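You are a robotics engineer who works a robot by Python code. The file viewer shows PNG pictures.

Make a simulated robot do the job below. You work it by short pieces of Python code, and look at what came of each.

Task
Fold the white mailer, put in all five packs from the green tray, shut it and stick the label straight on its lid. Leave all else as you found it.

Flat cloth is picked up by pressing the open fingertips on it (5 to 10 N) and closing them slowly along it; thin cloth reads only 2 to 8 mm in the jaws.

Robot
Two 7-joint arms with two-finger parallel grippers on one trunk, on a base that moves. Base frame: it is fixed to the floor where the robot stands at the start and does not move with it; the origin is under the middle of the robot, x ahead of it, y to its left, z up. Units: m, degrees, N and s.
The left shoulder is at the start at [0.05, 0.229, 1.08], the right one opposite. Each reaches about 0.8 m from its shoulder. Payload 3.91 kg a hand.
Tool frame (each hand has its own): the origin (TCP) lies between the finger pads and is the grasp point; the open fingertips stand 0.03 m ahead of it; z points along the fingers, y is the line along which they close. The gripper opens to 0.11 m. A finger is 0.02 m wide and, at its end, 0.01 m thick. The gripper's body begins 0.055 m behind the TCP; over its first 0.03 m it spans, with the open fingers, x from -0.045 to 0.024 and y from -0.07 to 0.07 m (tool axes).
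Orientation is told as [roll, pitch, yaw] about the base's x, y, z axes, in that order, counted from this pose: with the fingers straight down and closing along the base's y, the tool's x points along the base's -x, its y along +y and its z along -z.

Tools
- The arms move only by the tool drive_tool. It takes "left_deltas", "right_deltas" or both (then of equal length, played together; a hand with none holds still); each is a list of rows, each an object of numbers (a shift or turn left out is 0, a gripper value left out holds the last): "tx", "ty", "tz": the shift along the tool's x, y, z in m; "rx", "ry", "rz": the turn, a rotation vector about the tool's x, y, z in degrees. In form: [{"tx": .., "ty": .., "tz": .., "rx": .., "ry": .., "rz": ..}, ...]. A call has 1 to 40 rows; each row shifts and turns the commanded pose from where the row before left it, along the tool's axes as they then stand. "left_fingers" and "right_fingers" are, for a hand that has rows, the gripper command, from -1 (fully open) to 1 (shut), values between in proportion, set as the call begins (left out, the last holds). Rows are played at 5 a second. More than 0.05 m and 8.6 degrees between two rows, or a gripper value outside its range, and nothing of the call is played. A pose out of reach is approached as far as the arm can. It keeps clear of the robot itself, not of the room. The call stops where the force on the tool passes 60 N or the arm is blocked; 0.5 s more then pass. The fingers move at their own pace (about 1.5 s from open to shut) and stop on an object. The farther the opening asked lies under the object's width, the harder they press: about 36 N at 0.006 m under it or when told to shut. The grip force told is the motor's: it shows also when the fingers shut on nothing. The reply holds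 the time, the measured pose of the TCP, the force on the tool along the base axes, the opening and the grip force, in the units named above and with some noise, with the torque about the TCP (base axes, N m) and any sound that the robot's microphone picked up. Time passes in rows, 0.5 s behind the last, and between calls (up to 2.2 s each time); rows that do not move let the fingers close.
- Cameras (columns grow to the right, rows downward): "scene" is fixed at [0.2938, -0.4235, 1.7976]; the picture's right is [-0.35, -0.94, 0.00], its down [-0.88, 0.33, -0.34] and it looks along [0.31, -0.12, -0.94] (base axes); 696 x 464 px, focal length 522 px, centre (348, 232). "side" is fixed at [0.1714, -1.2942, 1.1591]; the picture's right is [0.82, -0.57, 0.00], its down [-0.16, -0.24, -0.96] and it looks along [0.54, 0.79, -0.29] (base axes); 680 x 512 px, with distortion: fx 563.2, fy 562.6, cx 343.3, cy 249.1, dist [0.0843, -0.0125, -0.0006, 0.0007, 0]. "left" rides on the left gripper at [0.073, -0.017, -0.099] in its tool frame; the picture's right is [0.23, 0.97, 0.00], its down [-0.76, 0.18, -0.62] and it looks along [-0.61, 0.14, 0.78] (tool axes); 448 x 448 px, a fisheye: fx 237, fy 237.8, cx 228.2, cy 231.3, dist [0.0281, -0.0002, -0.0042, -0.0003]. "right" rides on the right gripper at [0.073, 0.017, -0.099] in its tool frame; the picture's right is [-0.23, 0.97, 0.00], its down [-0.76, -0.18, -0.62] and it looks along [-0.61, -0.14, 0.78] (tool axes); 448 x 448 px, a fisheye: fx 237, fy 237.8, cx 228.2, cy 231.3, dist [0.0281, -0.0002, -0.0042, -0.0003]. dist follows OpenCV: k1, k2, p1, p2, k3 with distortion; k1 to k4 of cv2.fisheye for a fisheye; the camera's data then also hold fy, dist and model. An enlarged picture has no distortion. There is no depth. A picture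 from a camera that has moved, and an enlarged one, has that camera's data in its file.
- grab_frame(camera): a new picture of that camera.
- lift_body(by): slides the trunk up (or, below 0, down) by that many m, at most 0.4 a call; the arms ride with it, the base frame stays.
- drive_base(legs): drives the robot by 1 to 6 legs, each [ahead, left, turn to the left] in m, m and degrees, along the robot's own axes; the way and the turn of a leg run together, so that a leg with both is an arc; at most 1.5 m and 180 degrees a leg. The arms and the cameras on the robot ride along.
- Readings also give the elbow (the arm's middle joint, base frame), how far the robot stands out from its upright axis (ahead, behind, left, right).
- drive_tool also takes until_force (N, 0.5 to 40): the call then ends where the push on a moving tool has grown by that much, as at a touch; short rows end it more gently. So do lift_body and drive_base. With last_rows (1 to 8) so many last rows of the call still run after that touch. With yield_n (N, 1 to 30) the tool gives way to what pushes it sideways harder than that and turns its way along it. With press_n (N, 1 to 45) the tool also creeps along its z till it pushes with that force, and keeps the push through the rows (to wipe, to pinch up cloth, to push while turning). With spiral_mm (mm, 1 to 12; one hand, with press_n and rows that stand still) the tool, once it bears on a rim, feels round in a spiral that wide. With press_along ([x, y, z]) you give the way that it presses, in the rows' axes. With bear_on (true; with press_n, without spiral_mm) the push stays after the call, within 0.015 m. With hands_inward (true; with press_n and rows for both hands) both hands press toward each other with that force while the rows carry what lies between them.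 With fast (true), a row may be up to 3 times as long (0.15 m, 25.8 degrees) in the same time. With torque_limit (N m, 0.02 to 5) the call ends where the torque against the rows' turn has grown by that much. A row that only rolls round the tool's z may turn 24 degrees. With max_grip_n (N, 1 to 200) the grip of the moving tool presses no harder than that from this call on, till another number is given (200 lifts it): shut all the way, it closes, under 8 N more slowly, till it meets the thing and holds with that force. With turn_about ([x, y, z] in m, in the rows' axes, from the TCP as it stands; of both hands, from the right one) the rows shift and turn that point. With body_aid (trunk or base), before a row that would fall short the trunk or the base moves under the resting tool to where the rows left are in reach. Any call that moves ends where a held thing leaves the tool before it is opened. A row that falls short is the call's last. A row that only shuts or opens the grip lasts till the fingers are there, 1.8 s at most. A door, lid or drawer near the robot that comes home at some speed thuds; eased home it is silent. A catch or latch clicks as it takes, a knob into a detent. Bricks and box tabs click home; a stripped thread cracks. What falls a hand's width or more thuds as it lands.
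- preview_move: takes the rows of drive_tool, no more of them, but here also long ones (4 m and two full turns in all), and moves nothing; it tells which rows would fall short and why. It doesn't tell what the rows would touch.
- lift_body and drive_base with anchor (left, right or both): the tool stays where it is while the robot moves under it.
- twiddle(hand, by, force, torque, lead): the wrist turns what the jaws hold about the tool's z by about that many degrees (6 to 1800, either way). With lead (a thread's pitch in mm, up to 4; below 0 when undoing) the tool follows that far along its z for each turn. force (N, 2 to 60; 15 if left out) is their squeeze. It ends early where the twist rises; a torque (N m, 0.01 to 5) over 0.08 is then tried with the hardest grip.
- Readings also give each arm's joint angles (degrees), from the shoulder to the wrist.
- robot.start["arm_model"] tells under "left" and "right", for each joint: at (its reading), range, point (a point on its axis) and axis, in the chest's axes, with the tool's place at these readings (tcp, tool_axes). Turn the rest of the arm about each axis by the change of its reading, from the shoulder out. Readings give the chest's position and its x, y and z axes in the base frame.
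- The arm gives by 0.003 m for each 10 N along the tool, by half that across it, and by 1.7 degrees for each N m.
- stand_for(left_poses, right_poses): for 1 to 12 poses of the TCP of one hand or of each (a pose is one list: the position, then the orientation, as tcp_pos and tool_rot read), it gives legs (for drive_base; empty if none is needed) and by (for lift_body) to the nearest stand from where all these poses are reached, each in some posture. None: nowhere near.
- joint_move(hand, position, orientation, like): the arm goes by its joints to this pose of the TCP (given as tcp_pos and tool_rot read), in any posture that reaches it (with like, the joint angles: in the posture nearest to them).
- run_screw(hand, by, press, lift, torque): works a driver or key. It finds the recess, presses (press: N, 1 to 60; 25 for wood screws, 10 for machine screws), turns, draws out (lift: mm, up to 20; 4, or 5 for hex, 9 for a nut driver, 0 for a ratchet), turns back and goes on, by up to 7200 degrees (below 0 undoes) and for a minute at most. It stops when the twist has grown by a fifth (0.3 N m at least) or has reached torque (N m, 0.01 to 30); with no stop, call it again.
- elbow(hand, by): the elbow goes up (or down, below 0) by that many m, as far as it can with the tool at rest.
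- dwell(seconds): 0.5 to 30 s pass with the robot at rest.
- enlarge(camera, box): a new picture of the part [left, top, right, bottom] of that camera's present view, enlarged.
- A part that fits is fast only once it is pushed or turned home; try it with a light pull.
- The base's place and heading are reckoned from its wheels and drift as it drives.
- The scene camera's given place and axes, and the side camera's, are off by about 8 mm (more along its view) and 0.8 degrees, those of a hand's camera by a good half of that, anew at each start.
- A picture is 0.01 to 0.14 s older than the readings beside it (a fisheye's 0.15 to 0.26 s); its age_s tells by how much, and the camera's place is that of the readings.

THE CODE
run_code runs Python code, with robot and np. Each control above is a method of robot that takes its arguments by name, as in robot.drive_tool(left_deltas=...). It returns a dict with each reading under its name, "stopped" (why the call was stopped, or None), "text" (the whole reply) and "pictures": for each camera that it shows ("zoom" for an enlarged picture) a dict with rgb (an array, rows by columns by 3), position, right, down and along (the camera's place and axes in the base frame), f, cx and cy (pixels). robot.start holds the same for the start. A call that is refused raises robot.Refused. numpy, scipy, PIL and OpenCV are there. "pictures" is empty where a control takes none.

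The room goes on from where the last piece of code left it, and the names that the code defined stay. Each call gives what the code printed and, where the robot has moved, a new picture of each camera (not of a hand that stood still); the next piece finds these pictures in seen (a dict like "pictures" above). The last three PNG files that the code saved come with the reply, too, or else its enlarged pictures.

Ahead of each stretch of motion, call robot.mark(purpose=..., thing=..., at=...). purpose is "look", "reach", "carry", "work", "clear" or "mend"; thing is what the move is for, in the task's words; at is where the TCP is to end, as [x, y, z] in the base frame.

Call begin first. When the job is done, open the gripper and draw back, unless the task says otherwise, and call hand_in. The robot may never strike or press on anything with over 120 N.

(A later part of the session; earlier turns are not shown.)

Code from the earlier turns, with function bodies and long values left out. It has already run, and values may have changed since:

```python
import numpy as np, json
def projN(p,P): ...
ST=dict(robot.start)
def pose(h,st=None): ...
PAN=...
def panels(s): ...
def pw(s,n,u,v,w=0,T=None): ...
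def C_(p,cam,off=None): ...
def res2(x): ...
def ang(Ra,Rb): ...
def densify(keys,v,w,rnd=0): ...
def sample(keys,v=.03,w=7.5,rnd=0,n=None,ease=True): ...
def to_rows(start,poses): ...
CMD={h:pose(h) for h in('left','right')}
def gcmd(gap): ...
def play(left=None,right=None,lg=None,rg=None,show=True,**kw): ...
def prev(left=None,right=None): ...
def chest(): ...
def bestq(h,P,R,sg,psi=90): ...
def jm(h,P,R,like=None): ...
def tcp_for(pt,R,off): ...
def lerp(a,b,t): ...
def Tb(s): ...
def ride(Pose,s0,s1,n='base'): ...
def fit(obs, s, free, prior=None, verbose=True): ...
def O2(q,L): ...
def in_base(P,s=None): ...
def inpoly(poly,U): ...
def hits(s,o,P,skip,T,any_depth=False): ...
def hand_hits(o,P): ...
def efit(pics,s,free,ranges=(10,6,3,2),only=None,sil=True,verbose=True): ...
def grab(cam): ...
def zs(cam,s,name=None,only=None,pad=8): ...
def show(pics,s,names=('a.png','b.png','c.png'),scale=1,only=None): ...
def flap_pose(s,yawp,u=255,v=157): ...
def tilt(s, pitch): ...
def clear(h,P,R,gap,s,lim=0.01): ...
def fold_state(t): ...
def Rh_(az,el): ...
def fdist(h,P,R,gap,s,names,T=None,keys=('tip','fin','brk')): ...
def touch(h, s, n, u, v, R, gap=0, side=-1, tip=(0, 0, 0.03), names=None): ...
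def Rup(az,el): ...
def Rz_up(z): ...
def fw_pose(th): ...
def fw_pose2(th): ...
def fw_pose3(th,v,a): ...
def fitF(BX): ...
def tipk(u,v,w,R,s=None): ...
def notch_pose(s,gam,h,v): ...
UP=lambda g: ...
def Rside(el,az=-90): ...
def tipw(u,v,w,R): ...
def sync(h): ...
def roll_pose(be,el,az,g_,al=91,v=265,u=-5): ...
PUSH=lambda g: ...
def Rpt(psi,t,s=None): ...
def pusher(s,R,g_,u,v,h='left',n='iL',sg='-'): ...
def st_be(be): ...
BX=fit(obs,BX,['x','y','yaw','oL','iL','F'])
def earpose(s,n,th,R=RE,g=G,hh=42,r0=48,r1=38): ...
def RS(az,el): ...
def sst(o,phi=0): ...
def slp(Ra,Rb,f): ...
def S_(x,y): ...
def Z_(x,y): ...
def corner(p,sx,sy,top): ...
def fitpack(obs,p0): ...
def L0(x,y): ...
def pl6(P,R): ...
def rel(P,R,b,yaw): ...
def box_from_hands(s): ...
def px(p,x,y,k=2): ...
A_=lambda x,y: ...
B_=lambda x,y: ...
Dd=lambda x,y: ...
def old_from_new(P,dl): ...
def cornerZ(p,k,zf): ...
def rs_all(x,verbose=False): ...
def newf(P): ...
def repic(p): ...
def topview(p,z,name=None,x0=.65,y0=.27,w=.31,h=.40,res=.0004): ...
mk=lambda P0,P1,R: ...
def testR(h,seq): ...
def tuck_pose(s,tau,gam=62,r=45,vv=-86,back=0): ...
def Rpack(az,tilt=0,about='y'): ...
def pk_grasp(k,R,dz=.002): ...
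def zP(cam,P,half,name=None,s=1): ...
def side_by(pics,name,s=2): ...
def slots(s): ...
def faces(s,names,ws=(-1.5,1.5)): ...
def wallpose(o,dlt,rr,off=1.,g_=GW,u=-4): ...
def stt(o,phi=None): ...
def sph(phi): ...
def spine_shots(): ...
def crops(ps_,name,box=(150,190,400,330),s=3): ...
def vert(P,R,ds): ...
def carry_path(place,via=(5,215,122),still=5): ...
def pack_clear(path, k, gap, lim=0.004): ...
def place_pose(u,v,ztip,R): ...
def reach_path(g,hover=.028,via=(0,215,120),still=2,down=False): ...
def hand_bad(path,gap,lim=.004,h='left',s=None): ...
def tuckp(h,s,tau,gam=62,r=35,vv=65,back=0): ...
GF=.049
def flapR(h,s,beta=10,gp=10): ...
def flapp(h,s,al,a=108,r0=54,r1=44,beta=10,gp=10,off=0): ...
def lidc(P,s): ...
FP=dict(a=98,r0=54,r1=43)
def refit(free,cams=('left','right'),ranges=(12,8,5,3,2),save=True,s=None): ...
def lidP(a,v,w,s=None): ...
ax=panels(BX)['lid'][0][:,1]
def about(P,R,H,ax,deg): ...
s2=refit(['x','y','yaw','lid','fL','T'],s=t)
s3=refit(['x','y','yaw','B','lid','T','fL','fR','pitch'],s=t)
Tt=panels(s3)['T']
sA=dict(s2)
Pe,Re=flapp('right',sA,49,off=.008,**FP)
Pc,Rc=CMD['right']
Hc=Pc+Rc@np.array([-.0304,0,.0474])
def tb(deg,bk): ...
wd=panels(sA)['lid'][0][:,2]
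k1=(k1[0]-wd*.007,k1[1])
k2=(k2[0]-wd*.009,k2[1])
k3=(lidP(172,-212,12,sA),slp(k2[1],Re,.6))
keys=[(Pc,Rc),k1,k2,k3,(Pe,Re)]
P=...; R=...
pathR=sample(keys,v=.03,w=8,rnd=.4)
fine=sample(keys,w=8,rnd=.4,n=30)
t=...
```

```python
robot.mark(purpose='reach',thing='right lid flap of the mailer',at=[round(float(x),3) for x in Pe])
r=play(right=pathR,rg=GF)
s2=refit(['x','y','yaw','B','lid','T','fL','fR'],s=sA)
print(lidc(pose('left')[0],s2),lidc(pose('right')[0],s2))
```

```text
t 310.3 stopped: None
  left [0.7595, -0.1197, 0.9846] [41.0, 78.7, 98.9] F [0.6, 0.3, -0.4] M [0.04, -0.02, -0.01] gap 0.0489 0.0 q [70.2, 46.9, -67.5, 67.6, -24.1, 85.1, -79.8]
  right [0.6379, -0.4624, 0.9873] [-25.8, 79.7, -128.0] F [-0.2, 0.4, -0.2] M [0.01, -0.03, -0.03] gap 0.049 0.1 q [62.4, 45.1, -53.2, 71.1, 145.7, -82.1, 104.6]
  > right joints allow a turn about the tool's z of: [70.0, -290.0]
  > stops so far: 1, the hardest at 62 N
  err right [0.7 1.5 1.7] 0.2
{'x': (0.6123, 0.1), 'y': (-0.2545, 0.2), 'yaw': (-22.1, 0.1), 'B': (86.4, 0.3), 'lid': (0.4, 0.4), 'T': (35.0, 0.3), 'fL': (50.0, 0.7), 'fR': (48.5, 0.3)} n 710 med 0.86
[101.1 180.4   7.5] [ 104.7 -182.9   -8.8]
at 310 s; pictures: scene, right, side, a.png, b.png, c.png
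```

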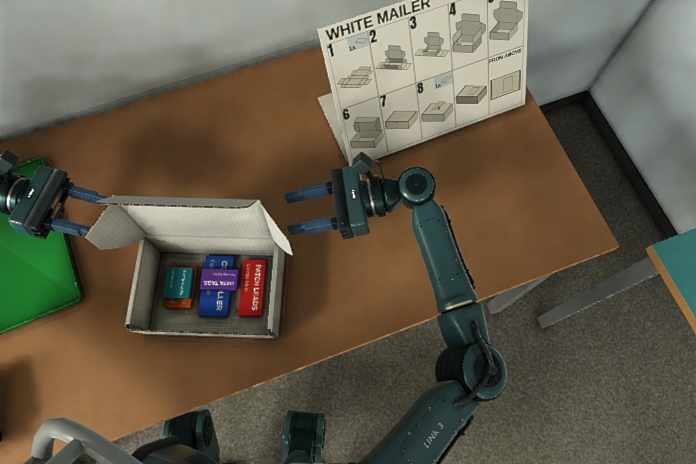

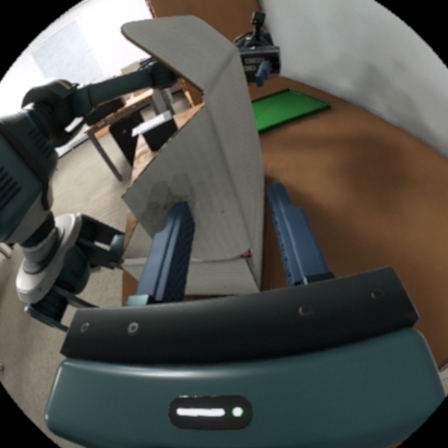

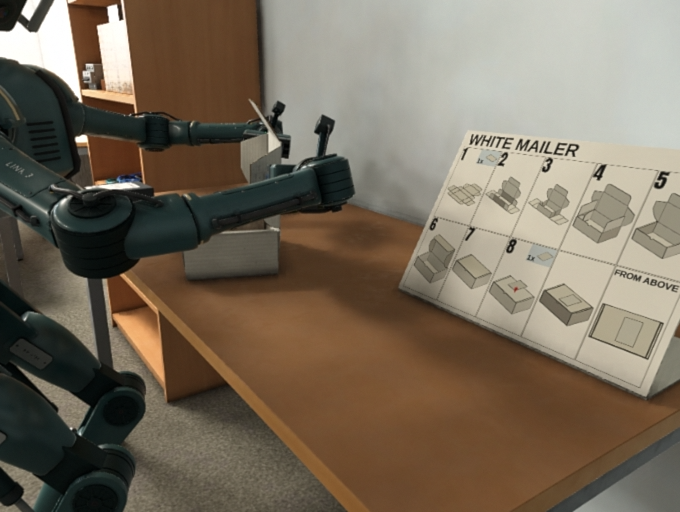

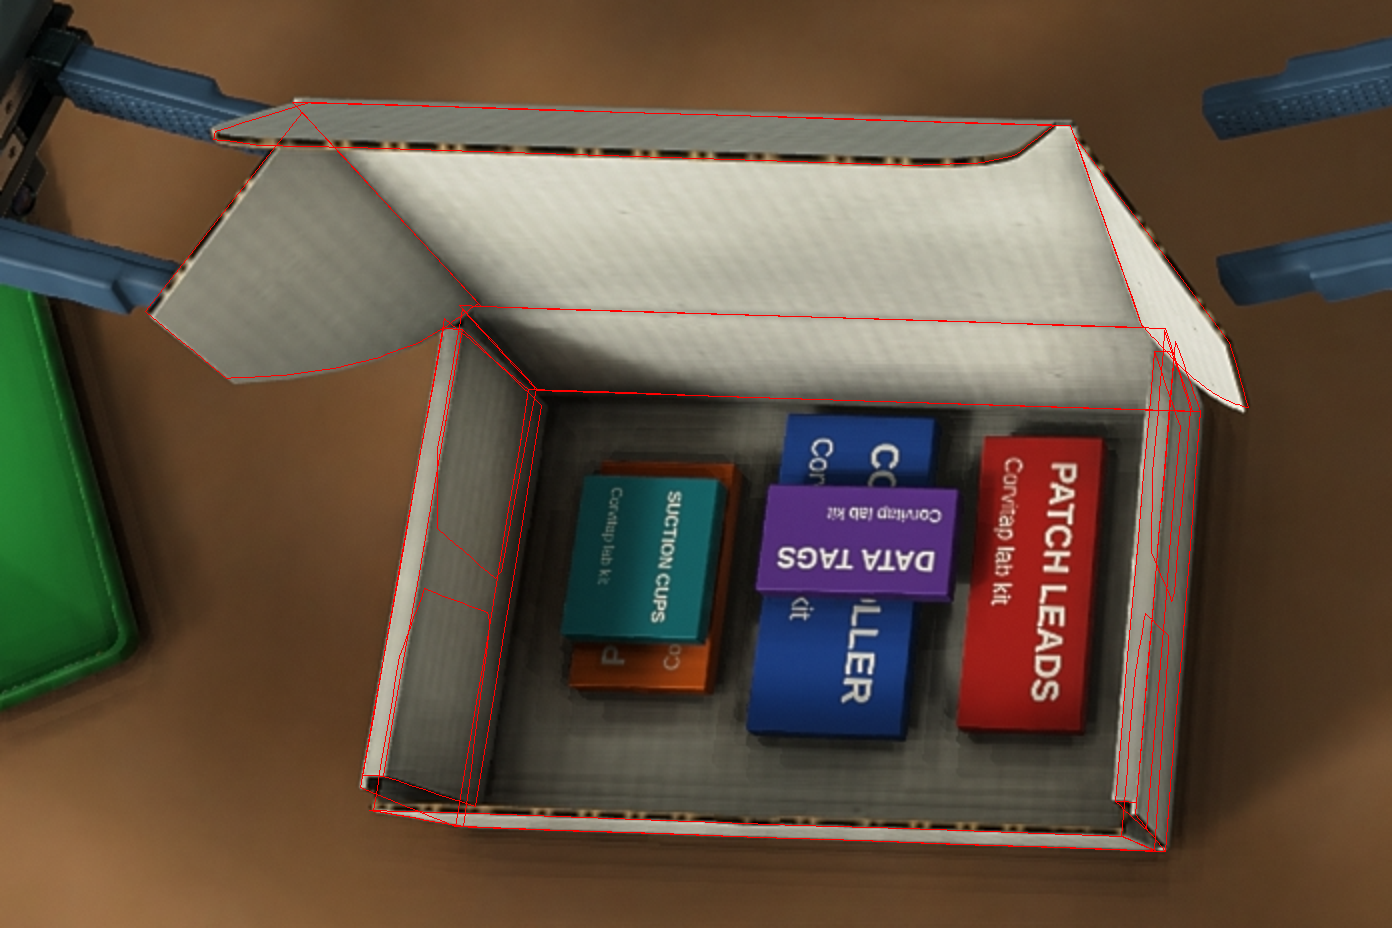

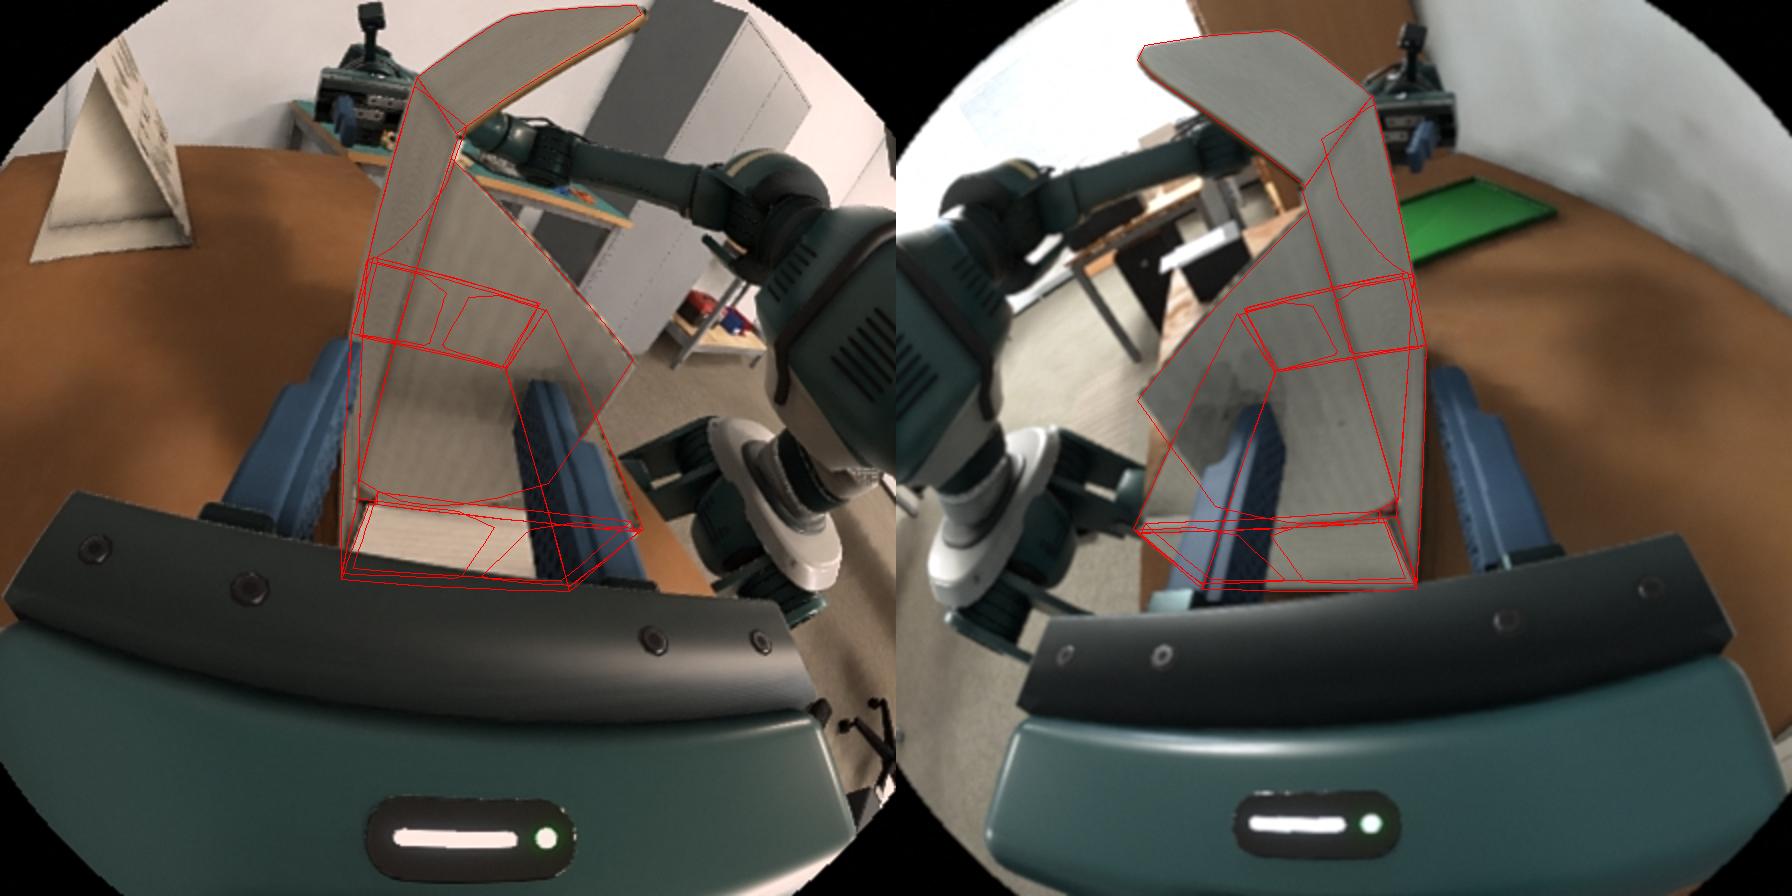

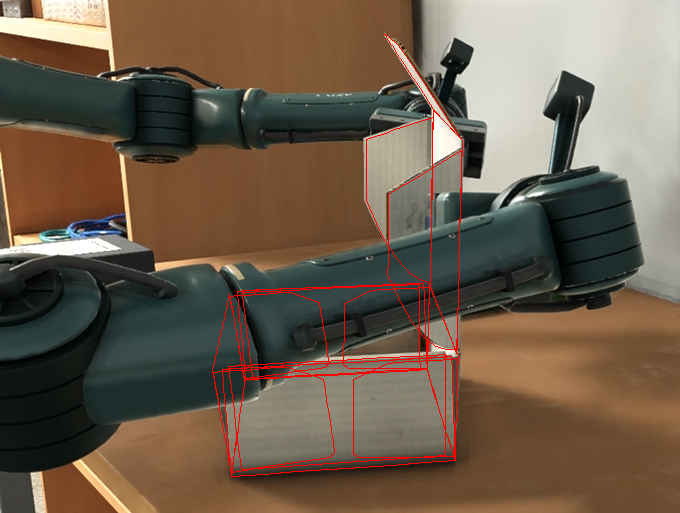

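```python
BX.update(s2)
def stt(s,phi,B,**k):
    t=dict(s);t['B']=B;t['lid']=180-phi-B;t.update(k);return t
def tipc(h,gap,which):
    # corners of the finger's end; which: +1 or -1 along tool y
    return np.array([[x,which*(gap/2+y),.03] for x in(-.01,.01) for y in(0,.01)])
def carryp(h,t,a,vt,beta=10,gp=10,dw=0,gap=GF):
    sg=1 if h=='left' else -1;R=flapR(h,t,beta,gp);Rl_,tl=panels(t)['lid'];Rr_=Rl_.T@R
    k=1 if Rr_[2,1]>0 else -1
    lo=tipc(h,gap,k)@Rr_.T*1000;up=tipc(h,gap,-k)@Rr_.T*1000
    w=-1.5-up[:,2].max()+dw; v=sg*(vt-(sg*lo[:,1]).min()); aa=a-lo[:,0].mean()
    return pw(t,'lid',164+aa,v,w),R
def flap_angle(h,P,R,t,gap=GF):
    sg=1 if h=='left' else -1;k=1 if R[:,1]@panels(t)['lid'][0][:,2]>0 else -1
    C=np.array([lidc(P+R@c_1,t) for c_1 in tipc(h,gap,k)]);dv=sg*C[:,1]-117;rr=np.hypot(dv,C[:,2])
    return round(float(np.degrees(np.arctan2(C[:,2],dv)+np.arcsin(1.5/rr)).max()),1)
for vt in(109,110,111): 
    P,R=carryp('left',BX,98,vt);print(vt,lidc(P,BX),flap_angle('left',P,R,BX))
def low(h,P,R,t,gap=GF):
    k=1 if R[:,1]@panels(t)['lid'][0][:,2]>0 else -1
    C=np.array([in_base(P+R@c_1,t) for c_1 in tipc(h,gap,k)]);return C[C[:,2].argmin()]
seqL=[];seqR=[]
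for phi,B,vt,be in((93,86.4,110,10),(80,89,110,10),(68,90,110,10),(55,90,110,10),(45,89,112,12),(38,88,117,16),(33,88,119,18),(30,88,119,18)):
    t=stt(BX,phi,B)
    for h,sq in(('left',seqL),('right',seqR)):
        P,R=carryp(h,t,96,vt,be);sq.append((str(phi),P,R))
    print(phi,np.round(P,3),flap_angle(h,P,R,t),low(h,P,R,t))
testR('left',seqL);testR('right',seqR)
print(in_base(pw(BX,'sR',0,PAN['sR'][3][0][1]),BX),PAN['sR'][3],PAN['F'][3])
```

```text
109 [103.2 135.6  17.2] 101.5
110 [103.2 136.6  17.2] 100.3
111 [103.2 137.6  17.2] 99.1
93 [ 0.631 -0.41   0.985] 100.3 [  46.  -113.4  169.8]
80 [ 0.607 -0.4    0.98 ] 100.3 [  13.8 -115.2  156.6]
68 [ 0.587 -0.392  0.971] 100.3 [  -1.7 -115.2  140.4]
55 [ 0.57  -0.385  0.956] 100.3 [ -12.8 -115.2  120. ]
45 [ 0.561 -0.382  0.944] 98.0 [ -16.2 -117.5  103.2]
38 [ 0.557 -0.383  0.935] 91.9 [ -15.9 -123.1   91.7]
33 [ 0.553 -0.383  0.928] 89.4 [ -16.1 -125.4   83.5]
30 [ 0.551 -0.382  0.923] 89.4 [ -16.  -125.4   78.2]
93       | q6+ [[42, 180]] [76, 48, -79, 75, -18, 75, -86] | q6- [[42, 60], [96, 180]] [76, 48, -79, 75, 162, -75, 94]
80       | q6+ [[36, 180]] [74, 54, -78, 86, -21, 69, -97] | q6- [[36, 54], [96, 180]] [74, 54, -78, 86, 159, -69, 83]
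68       | q6+ [[36, 180]] [71, 58, -75, 94, -24, 63, -107] | q6- [[36, 54], [90, 180]] [71, 58, -75, 94, 156, -63, 73]
55       | q6+ [[36, 180]] [66, 62, -72, 100, -27, 58, -119] | q6- [[30, 54], [90, 180]] [66, 62, -72, 100, 153, -58, 61]
45       | q6+ [[54, 180]] [62, 63, -70, 103, -30, 56, -128] | q6- [[30, 54], [84, 180]] [62, 63, -70, 103, 150, -56, 52]
38       | q6+ [[30, 36], [60, 174]] [62, 64, -70, 104, -34, 57, -133] | q6- [[30, 54], [84, 174]] [62, 64, -70, 104, 146, -57, 47]
33       | q6+ [[30, 42], [66, 174]] [61, 64, -69, 105, -36, 56, -137] | q6- [[30, 48], [84, 174]] [61, 64, -69, 105, 144, -56, 43]
30       | q6+ [[30, 48], [66, 174]] [59, 65, -68, 106, -37, 54, -140] | q6- [[30, 48], [78, 174]] [59, 65, -68, 106, 143, -54, 40]
93       | q6+ [[42, 180]] [75, 50, -79, 83, -19, 67, -84] | q6- [[42, 60], [96, 180]] [75, 50, -79, 83, 161, -67, 96]
80       | q6+ [[36, 180]] [73, 56, -77, 92, -22, 61, -94] | q6- [[36, 60], [96, 180]] [73, 56, -77, 92, 158, -61, 86]
68       | q6+ [[36, 180]] [70, 60, -75, 100, -26, 55, -104] | q6- [[36, 60], [90, 180]] [70, 60, -75, 100, 154, -55, 76]
55       | q6+ [[42, 180]] [64, 63, -72, 106, -29, 50, -116] | q6- [[36, 60], [90, 180]] [64, 63, -72, 106, 151, -50, 64]
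45       | q6+ [[30, 30], [60, 180]] [61, 64, -70, 109, -33, 48, -124] | q6- [[30, 60], [84, 180]] [61, 64, -70, 109, 147, -48, 56]
38       | q6+ [[30, 42], [60, 180]] [61, 65, -70, 110, -37, 49, -129] | q6- [[30, 54], [84, 180]] [61, 65, -70, 110, 143, -49, 51]
33       | q6+ [[30, 42], [66, 180]] [60, 65, -69, 111, -40, 48, -132] | q6- [[30, 54], [78, 180]] [60, 65, -69, 111, 140, -48, 48]
30       | q6+ [[30, 48], [66, 180]] [58, 66, -68, 112, -41, 47, -135] | q6- [[30, 54], [78, 180]] [58, 66, -68, 112, 139, -47, 45]
[  -0.  -122.    82.6] [(-78.5, -217.5), (78.5, -217.5), (78.5, -210.5), (-78.5, -210.5)] [(-163.5, -125), (-82.5, -125), (-82.5, 125), (-163.5, 125)]
at 310 s; pictures: none, as the robot has not moved
```

```python
print({k:v for k,v in ST.items() if 'elbow' in k})
FP2=dict(a=98,r0=54,r1=45)
paths={}
for h in('left','right'):
    p=[]
    P0,R0_=CMD[h];Pa,Ra=flapp(h,BX,50,**FP2)
    p.append(((P0+Pa)/2,slp(R0_,Ra,.5)))
    for al in(55,65,75,85,93): p.append(flapp(h,BX,al,**FP2))
    for phi,B,a_,vt in((92.5,86.6,98,110.5),(89,87.5,97.5,109.5),(83,89,97,109.5),(77,90,96.5,109.5),(72,90,96,109.5),(70,90,96,109.5)):
        p.append(carryp(h,stt(BX,phi,B),a_,vt))
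    paths[h]=p
    print([tuple(lidc(P,BX)) for P,R in p[:8]])
robot.mark(purpose='work',thing='mailer lid with its side flaps (swing it shut)',at=[round(float(x),3) for x in paths['left'][-1][0]])
r=play(left=paths['left'],right=paths['right'])
print({k:v for k,v in ST.items() if 'elbow' in k})
s2=refit(['x','y','yaw','B','lid','T','fL','fR'],s=stt(BX,71,89,fL=100,fR=100))
print(lidc(pose('left')[0],s2),lidc(pose('right')[0],s2),180-s2['B']-s2['lid'])
```

```text
{'left_elbow': [0.614, 0.2083, 1.0123], 'right_elbow': [0.3062, -0.6192, 0.9836]}
[(np.float64(102.4), np.float64(178.6), np.float64(4.2)), (np.float64(103.2), np.float64(173.2), np.float64(3.6)), (np.float64(103.2), np.float64(165.4), np.float64(8.7)), (np.float64(103.2), np.float64(157.1), np.float64(12.2)), (np.float64(103.2), np.float64(148.9), np.float64(14.3)), (np.float64(103.2), np.float64(142.7), np.float64(15.1)), (np.float64(103.0), np.float64(137.1), np.float64(18.6)), (np.float64(101.2), np.float64(136.1), np.float64(26.1))]
[(np.float64(103.1), np.float64(-180.8), np.float64(-4.3)), (np.float64(103.2), np.float64(-173.6), np.float64(3.3)), (np.float64(103.2), np.float64(-165.8), np.float64(8.5)), (np.float64(103.2), np.float64(-157.2), np.float64(12.2)), (np.float64(103.2), np.float64(-148.9), np.float64(14.3)), (np.float64(103.2), np.float64(-142.7), np.float64(15.1)), (np.float64(103.0), np.float64(-137.1), np.float64(18.6)), (np.float64(101.2), np.float64(-136.1), np.float64(26.1))]
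t 313.0 stopped: None
  left [0.6938, -0.14, 0.9731] [-57.1, 66.2, 2.7] F [1.0, 0.5, 0.7] M [0.0, 0.06, 0.0] gap 0.0491 0.5 q [61.3, 55.0, -61.4, 92.3, -31.9, 67.1, -99.3]
  right [0.5921, -0.3923, 0.9738] [56.1, 66.3, -47.9] F [-0.5, -2.1, 1.6] M [0.05, -0.03, 0.0] gap 0.0492 1.2 q [50.9, 52.9, -47.9, 98.8, 137.7, -63.2, 90.4]
  > left joints allow a turn about the tool's z of: [90.0, -310.0]
  > right joints allow a turn about the tool's z of: [100.0, -280.0]
  > stops so far: 1, the hardest at 62 N
  err left [0.9 0.5 0.5] 0.2
  err right [1.7 0.2 1.2] 0.3
{'left_elbow': [0.5848, 0.2488, 0.9959], 'right_elbow': [0.2501, -0.6271, 0.9613]}
{'x': (0.6076, 0.2), 'y': (-0.2525, 0.2), 'yaw': (-21.7, 0.1), 'B': (92.3, 0.2), 'lid': (11.9, 0.3), 'T': (34.4, 0.4), 'fL': (99.7, 0.6), 'fR': (109.1, 2.1)} n 708 med 0.92
[ 97.  136.4  17.3] [  98.  -135.7   18.4] 75.75505403467079
at 313 s; pictures: scene, right, left, side, a.png, b.png, c.png
```

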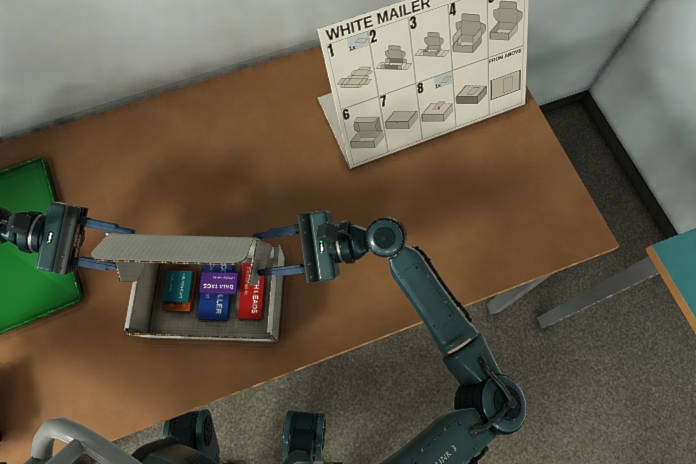

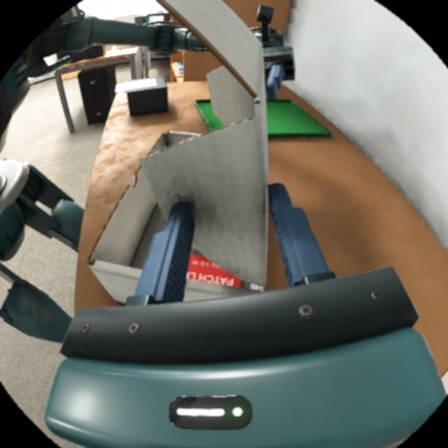

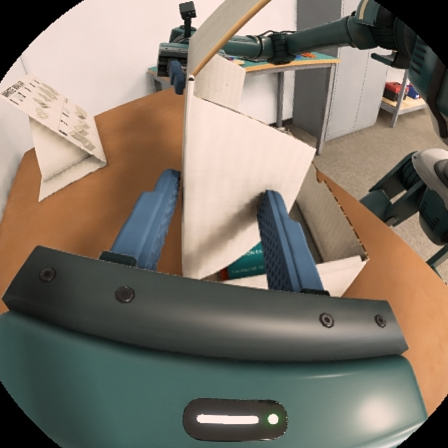

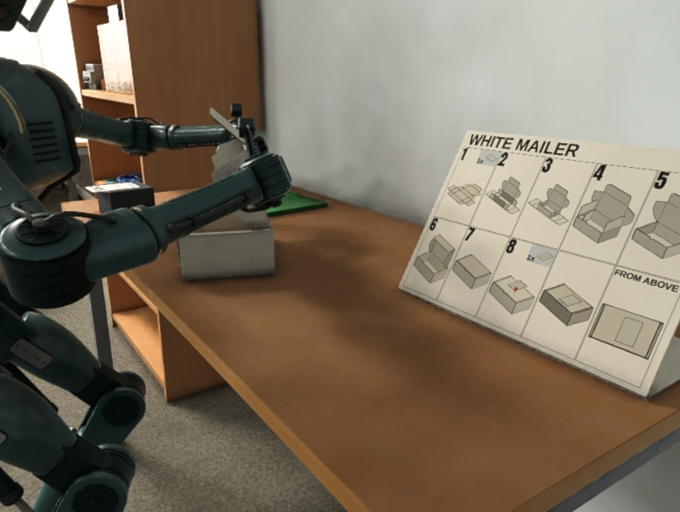

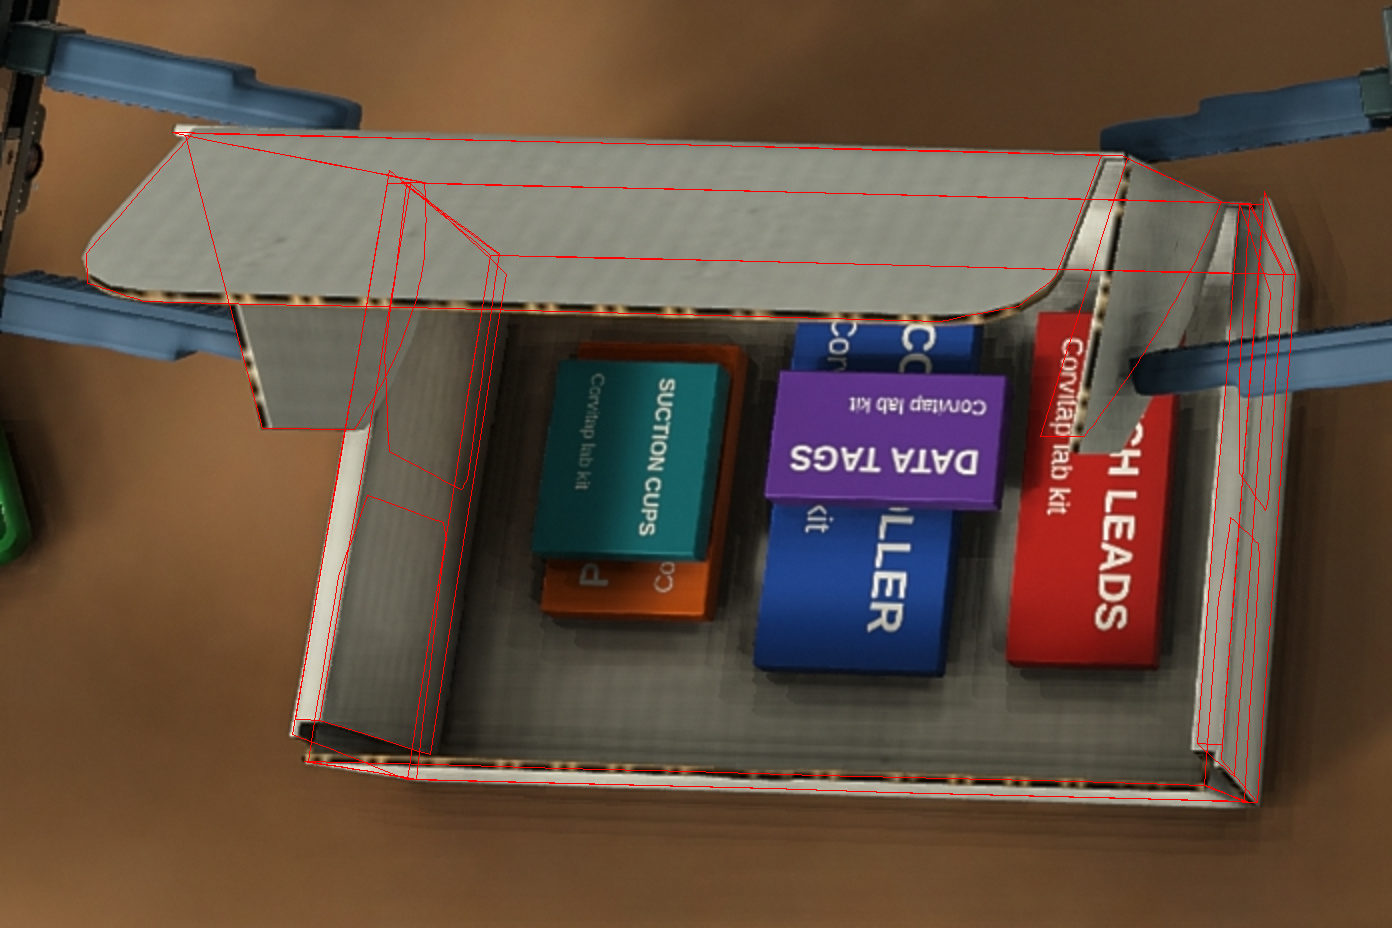

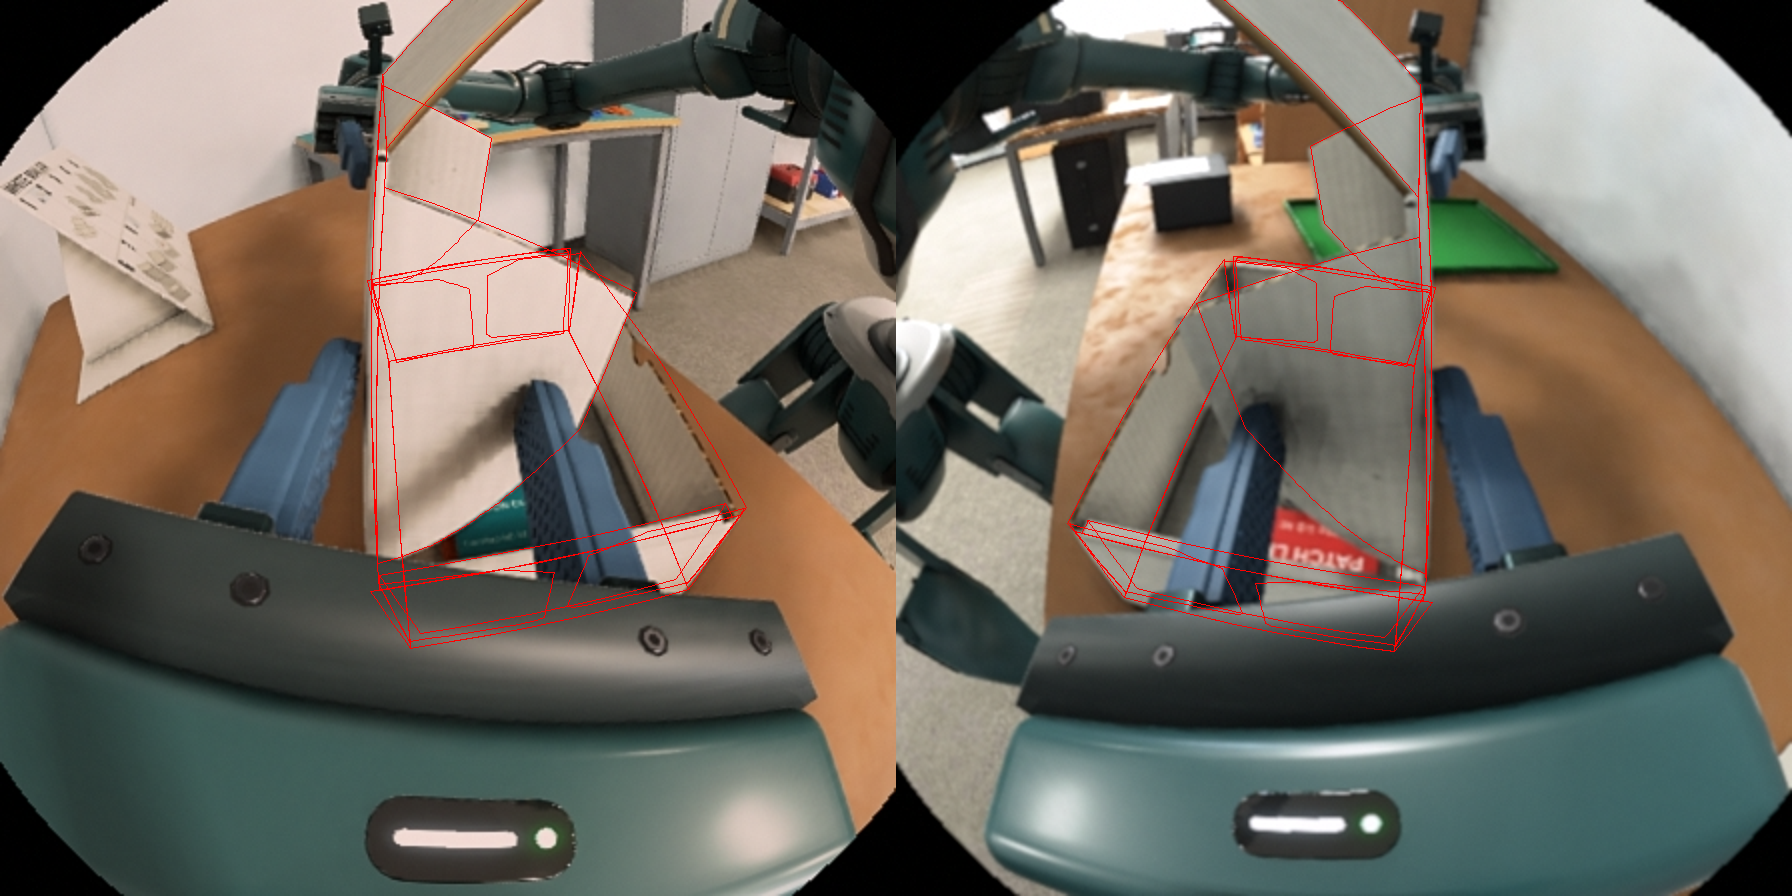

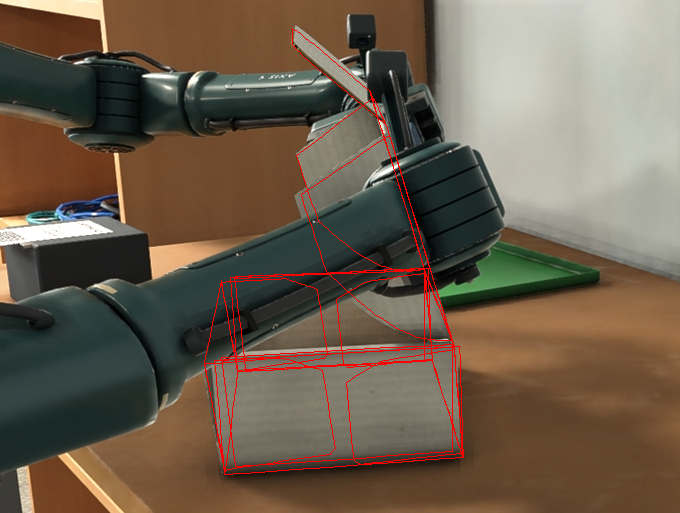

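```python
t=dict(s2);t['fR']=100
s2=refit(['x','y','yaw','B','lid','T','fL','fR'],s=t,ranges=(5,3,2))
print(lidc(pose('left')[0],s2),lidc(pose('right')[0],s2),180-s2['B']-s2['lid'])
print(lidc(CMD['left'][0],s2),lidc(CMD['right'][0],s2))
for h in('left','right'): print(flap_angle(h,*pose(h),s2))
p=zP('side',np.array([.56,.24,.92]),70,'d.png')
E=np.array(ST['left_elbow']);print(projN(p,np.array([E,E-[0,0,.06],E-[0,0,.11]])))
```

```text
{'x': (0.6076, 0.2), 'y': (-0.2524, 0.2), 'yaw': (-21.7, 0.1), 'B': (92.3, 0.2), 'lid': (11.9, 0.3), 'T': (34.5, 0.4), 'fL': (99.7, 0.6), 'fR': (96.4, 1.2)} n 714 med 0.96
[ 97.  136.3  17.3] [  98.  -135.7   18.4] 75.78896627950289
[ 96.7 135.5  18. ] [  97.2 -136.6   20.2]
100.3
101.3
(array([367.5538, 379.1012, 388.5158]), array([112.6878, 223.7919, 314.3751]))
at 313 s; pictures: b.png, c.png, d.png
```

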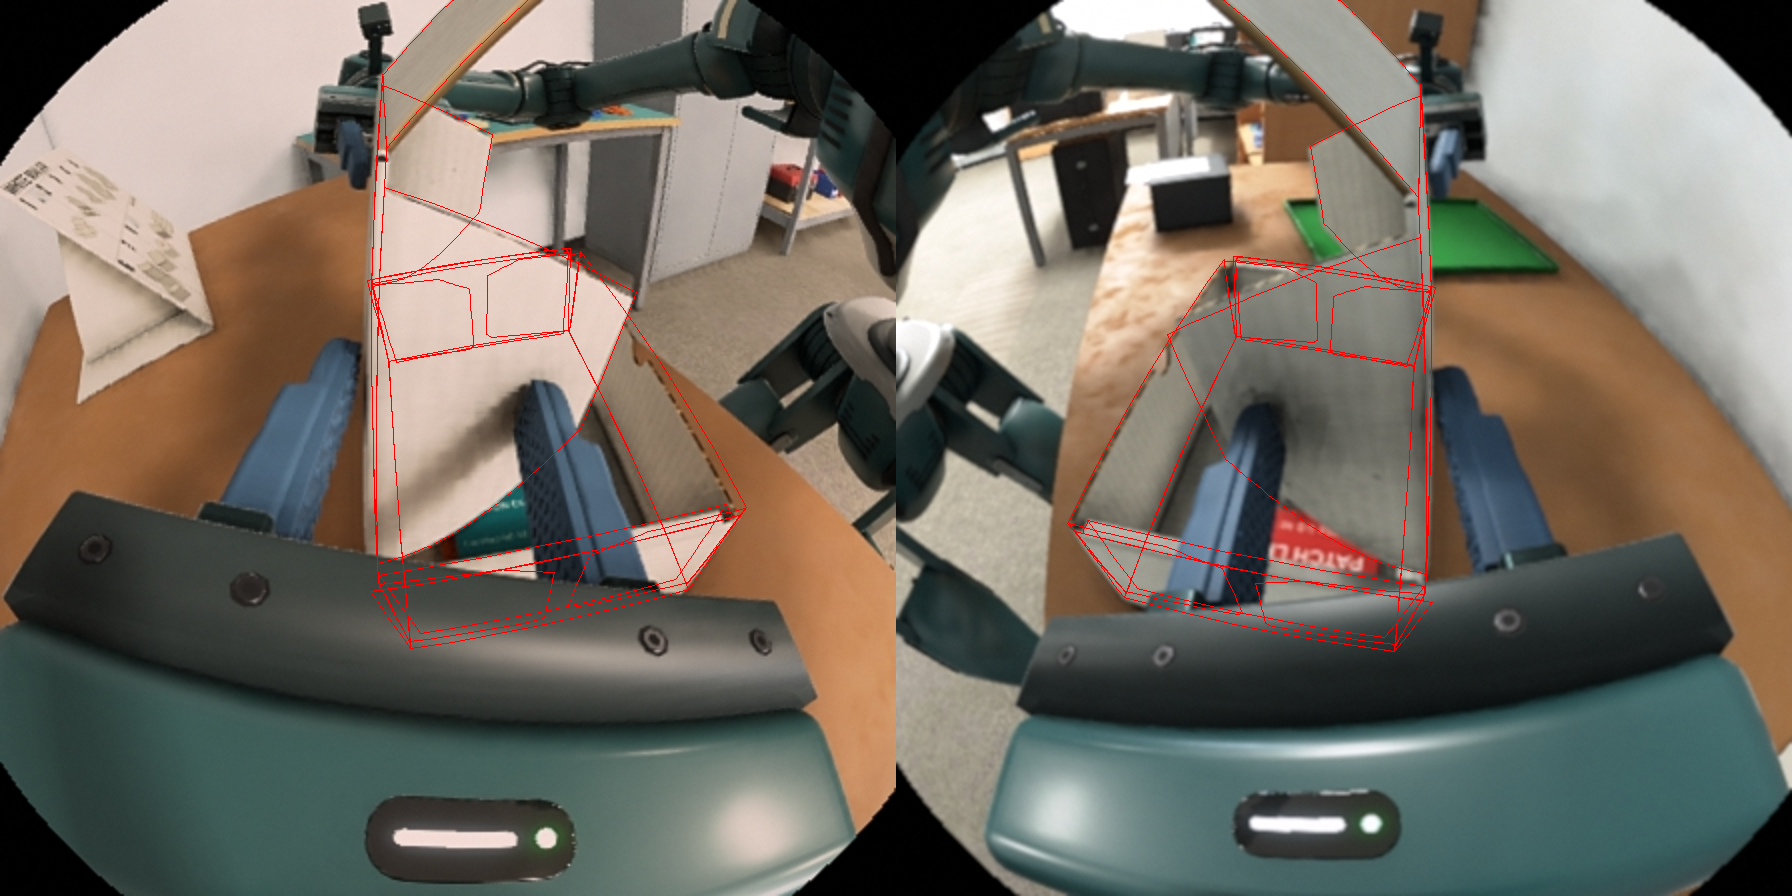

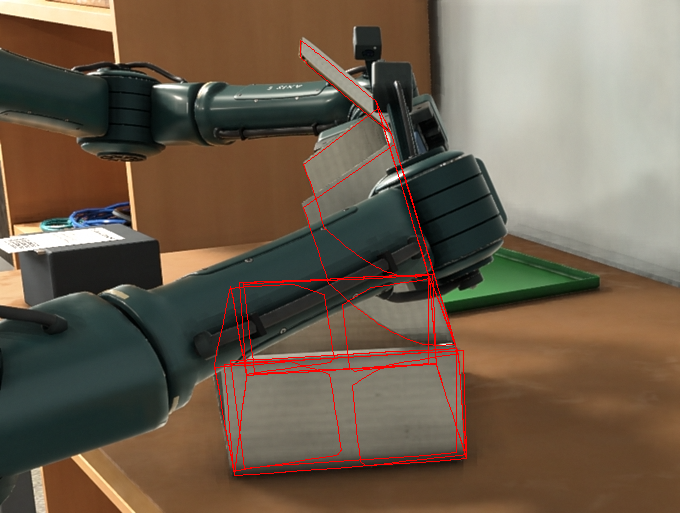

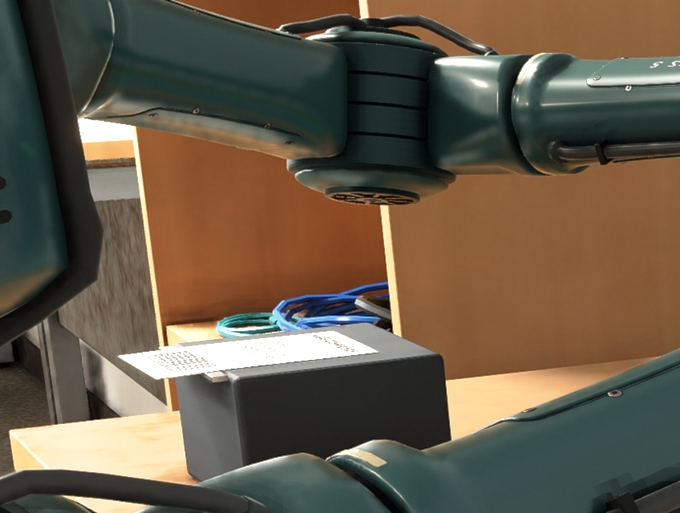

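```python
BX.update(s2);BX['fL']=BX['fR']=100
paths={}
for h in('left','right'):
    p=[]
    for phi,B,a_,vt,be,f in((72,92.3,91.5,109.5,10,.7),(66,92.3,91,109.5,10,.4),(60,92.3,90.5,109.5,10,0),(54,92.2,90,109.5,10,0),(48.5,92,90,110,11,0),(44,91.8,90,112.5,13,0),(41,91.6,90,116,15.5,0),(39.5,91.5,90,117.5,17,0)):
        t=stt(BX,phi,B);P,R=carryp(h,t,a_,vt,be)
        if f:
            R=slp(R,flapR(h,stt(BX,phi-5.8,B),be,10),f);P=P+panels(t)['lid'][0][:,2]*.001*f
        p.append((P,R))
    paths[h]=p
    print(h,[round(ang(a[1],b[1]),1) for a,b in zip([CMD[h]]+p,p)],[round(np.linalg.norm(a[0]-b[0])*1000,1) for a,b in zip([CMD[h]]+p,p)],low(h,P,R,t))
robot.mark(purpose='work',thing='mailer lid with its side flaps (swing it shut)',at=[round(float(x),3) for x in paths['left'][-1][0]])
r=play(left=paths['left'],right=paths['right'],until_force=9)
print({k:v for k,v in ST.items() if 'elbow' in k})
s2=refit(['x','y','yaw','B','lid','T'],s=stt(BX,41,91,fL=92,fR=92))
print(lidc(pose('left')[0],s2),lidc(pose('right')[0],s2),180-s2['B']-s2['lid'])
for h in('left','right'): print(flap_angle(h,*pose(h),s2),low(h,*pose(h),s2))
```

```text
left [np.float64(2.1), np.float64(4.3), np.float64(3.7), np.float64(6.0), np.float64(5.6), np.float64(4.9), np.float64(3.9), np.float64(2.1)] [np.float64(6.3), np.float64(10.1), np.float64(9.9), np.float64(10.2), np.float64(8.5), np.float64(6.4), np.float64(4.0), np.float64(1.6)] [-15.8 123.7  90.9]
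right [np.float64(2.1), np.float64(4.3), np.float64(3.7), np.float64(6.0), np.float64(5.6), np.float64(4.9), np.float64(3.9), np.float64(2.1)] [np.float64(4.5), np.float64(10.1), np.float64(9.9), np.float64(10.2), np.float64(8.5), np.float64(6.4), np.float64(4.0), np.float64(1.6)] [ -15.8 -123.7   90.9]
t 315.8 stopped: None
  left [0.6577, -0.1223, 0.9339] [-66.1, 35.8, -10.0] F [-0.7, 1.4, 1.5] M [-0.04, 0.04, 0.02] gap 0.0492 1.1 q [53.0, 62.2, -58.4, 104.6, -40.0, 59.8, -127.3]
  right [0.5556, -0.3822, 0.9355] [65.6, 36.1, -33.9] F [0.9, 0.0, 0.7] M [0.04, -0.02, -0.01] gap 0.0494 1.0 q [42.2, 58.6, -45.0, 109.6, 129.3, -58.1, 63.1]
  > left joints allow a turn about the tool's z of: [50.0, -340.0]
  > right joints allow a turn about the tool's z of: [120.0, -250.0]
  > stops so far: 1, the hardest at 62 N
  err left [-0.6 -0.7 -0.2] 0.3
  err right [0.9 0.1 1.4] 0.4
{'left_elbow': [0.5595, 0.2854, 0.9928], 'right_elbow': [0.2096, -0.6365, 0.9607]}
{'x': (0.6037, 0.2), 'y': (-0.2511, 0.2), 'yaw': (-21.4, 0.1), 'B': (93.7, 0.2), 'lid': (44.1, 0.2), 'T': (32.3, 0.5)} n 548 med 0.77
[ 88.8 139.6  12.2] [  90.1 -139.6   11.2] 42.23425032987609
92.0 [-11.1 123.   90.7]
92.5 [ -11.5 -123.    92.3]
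at 316 s; pictures: scene, right, left, side, a.png, b.png, c.png
```

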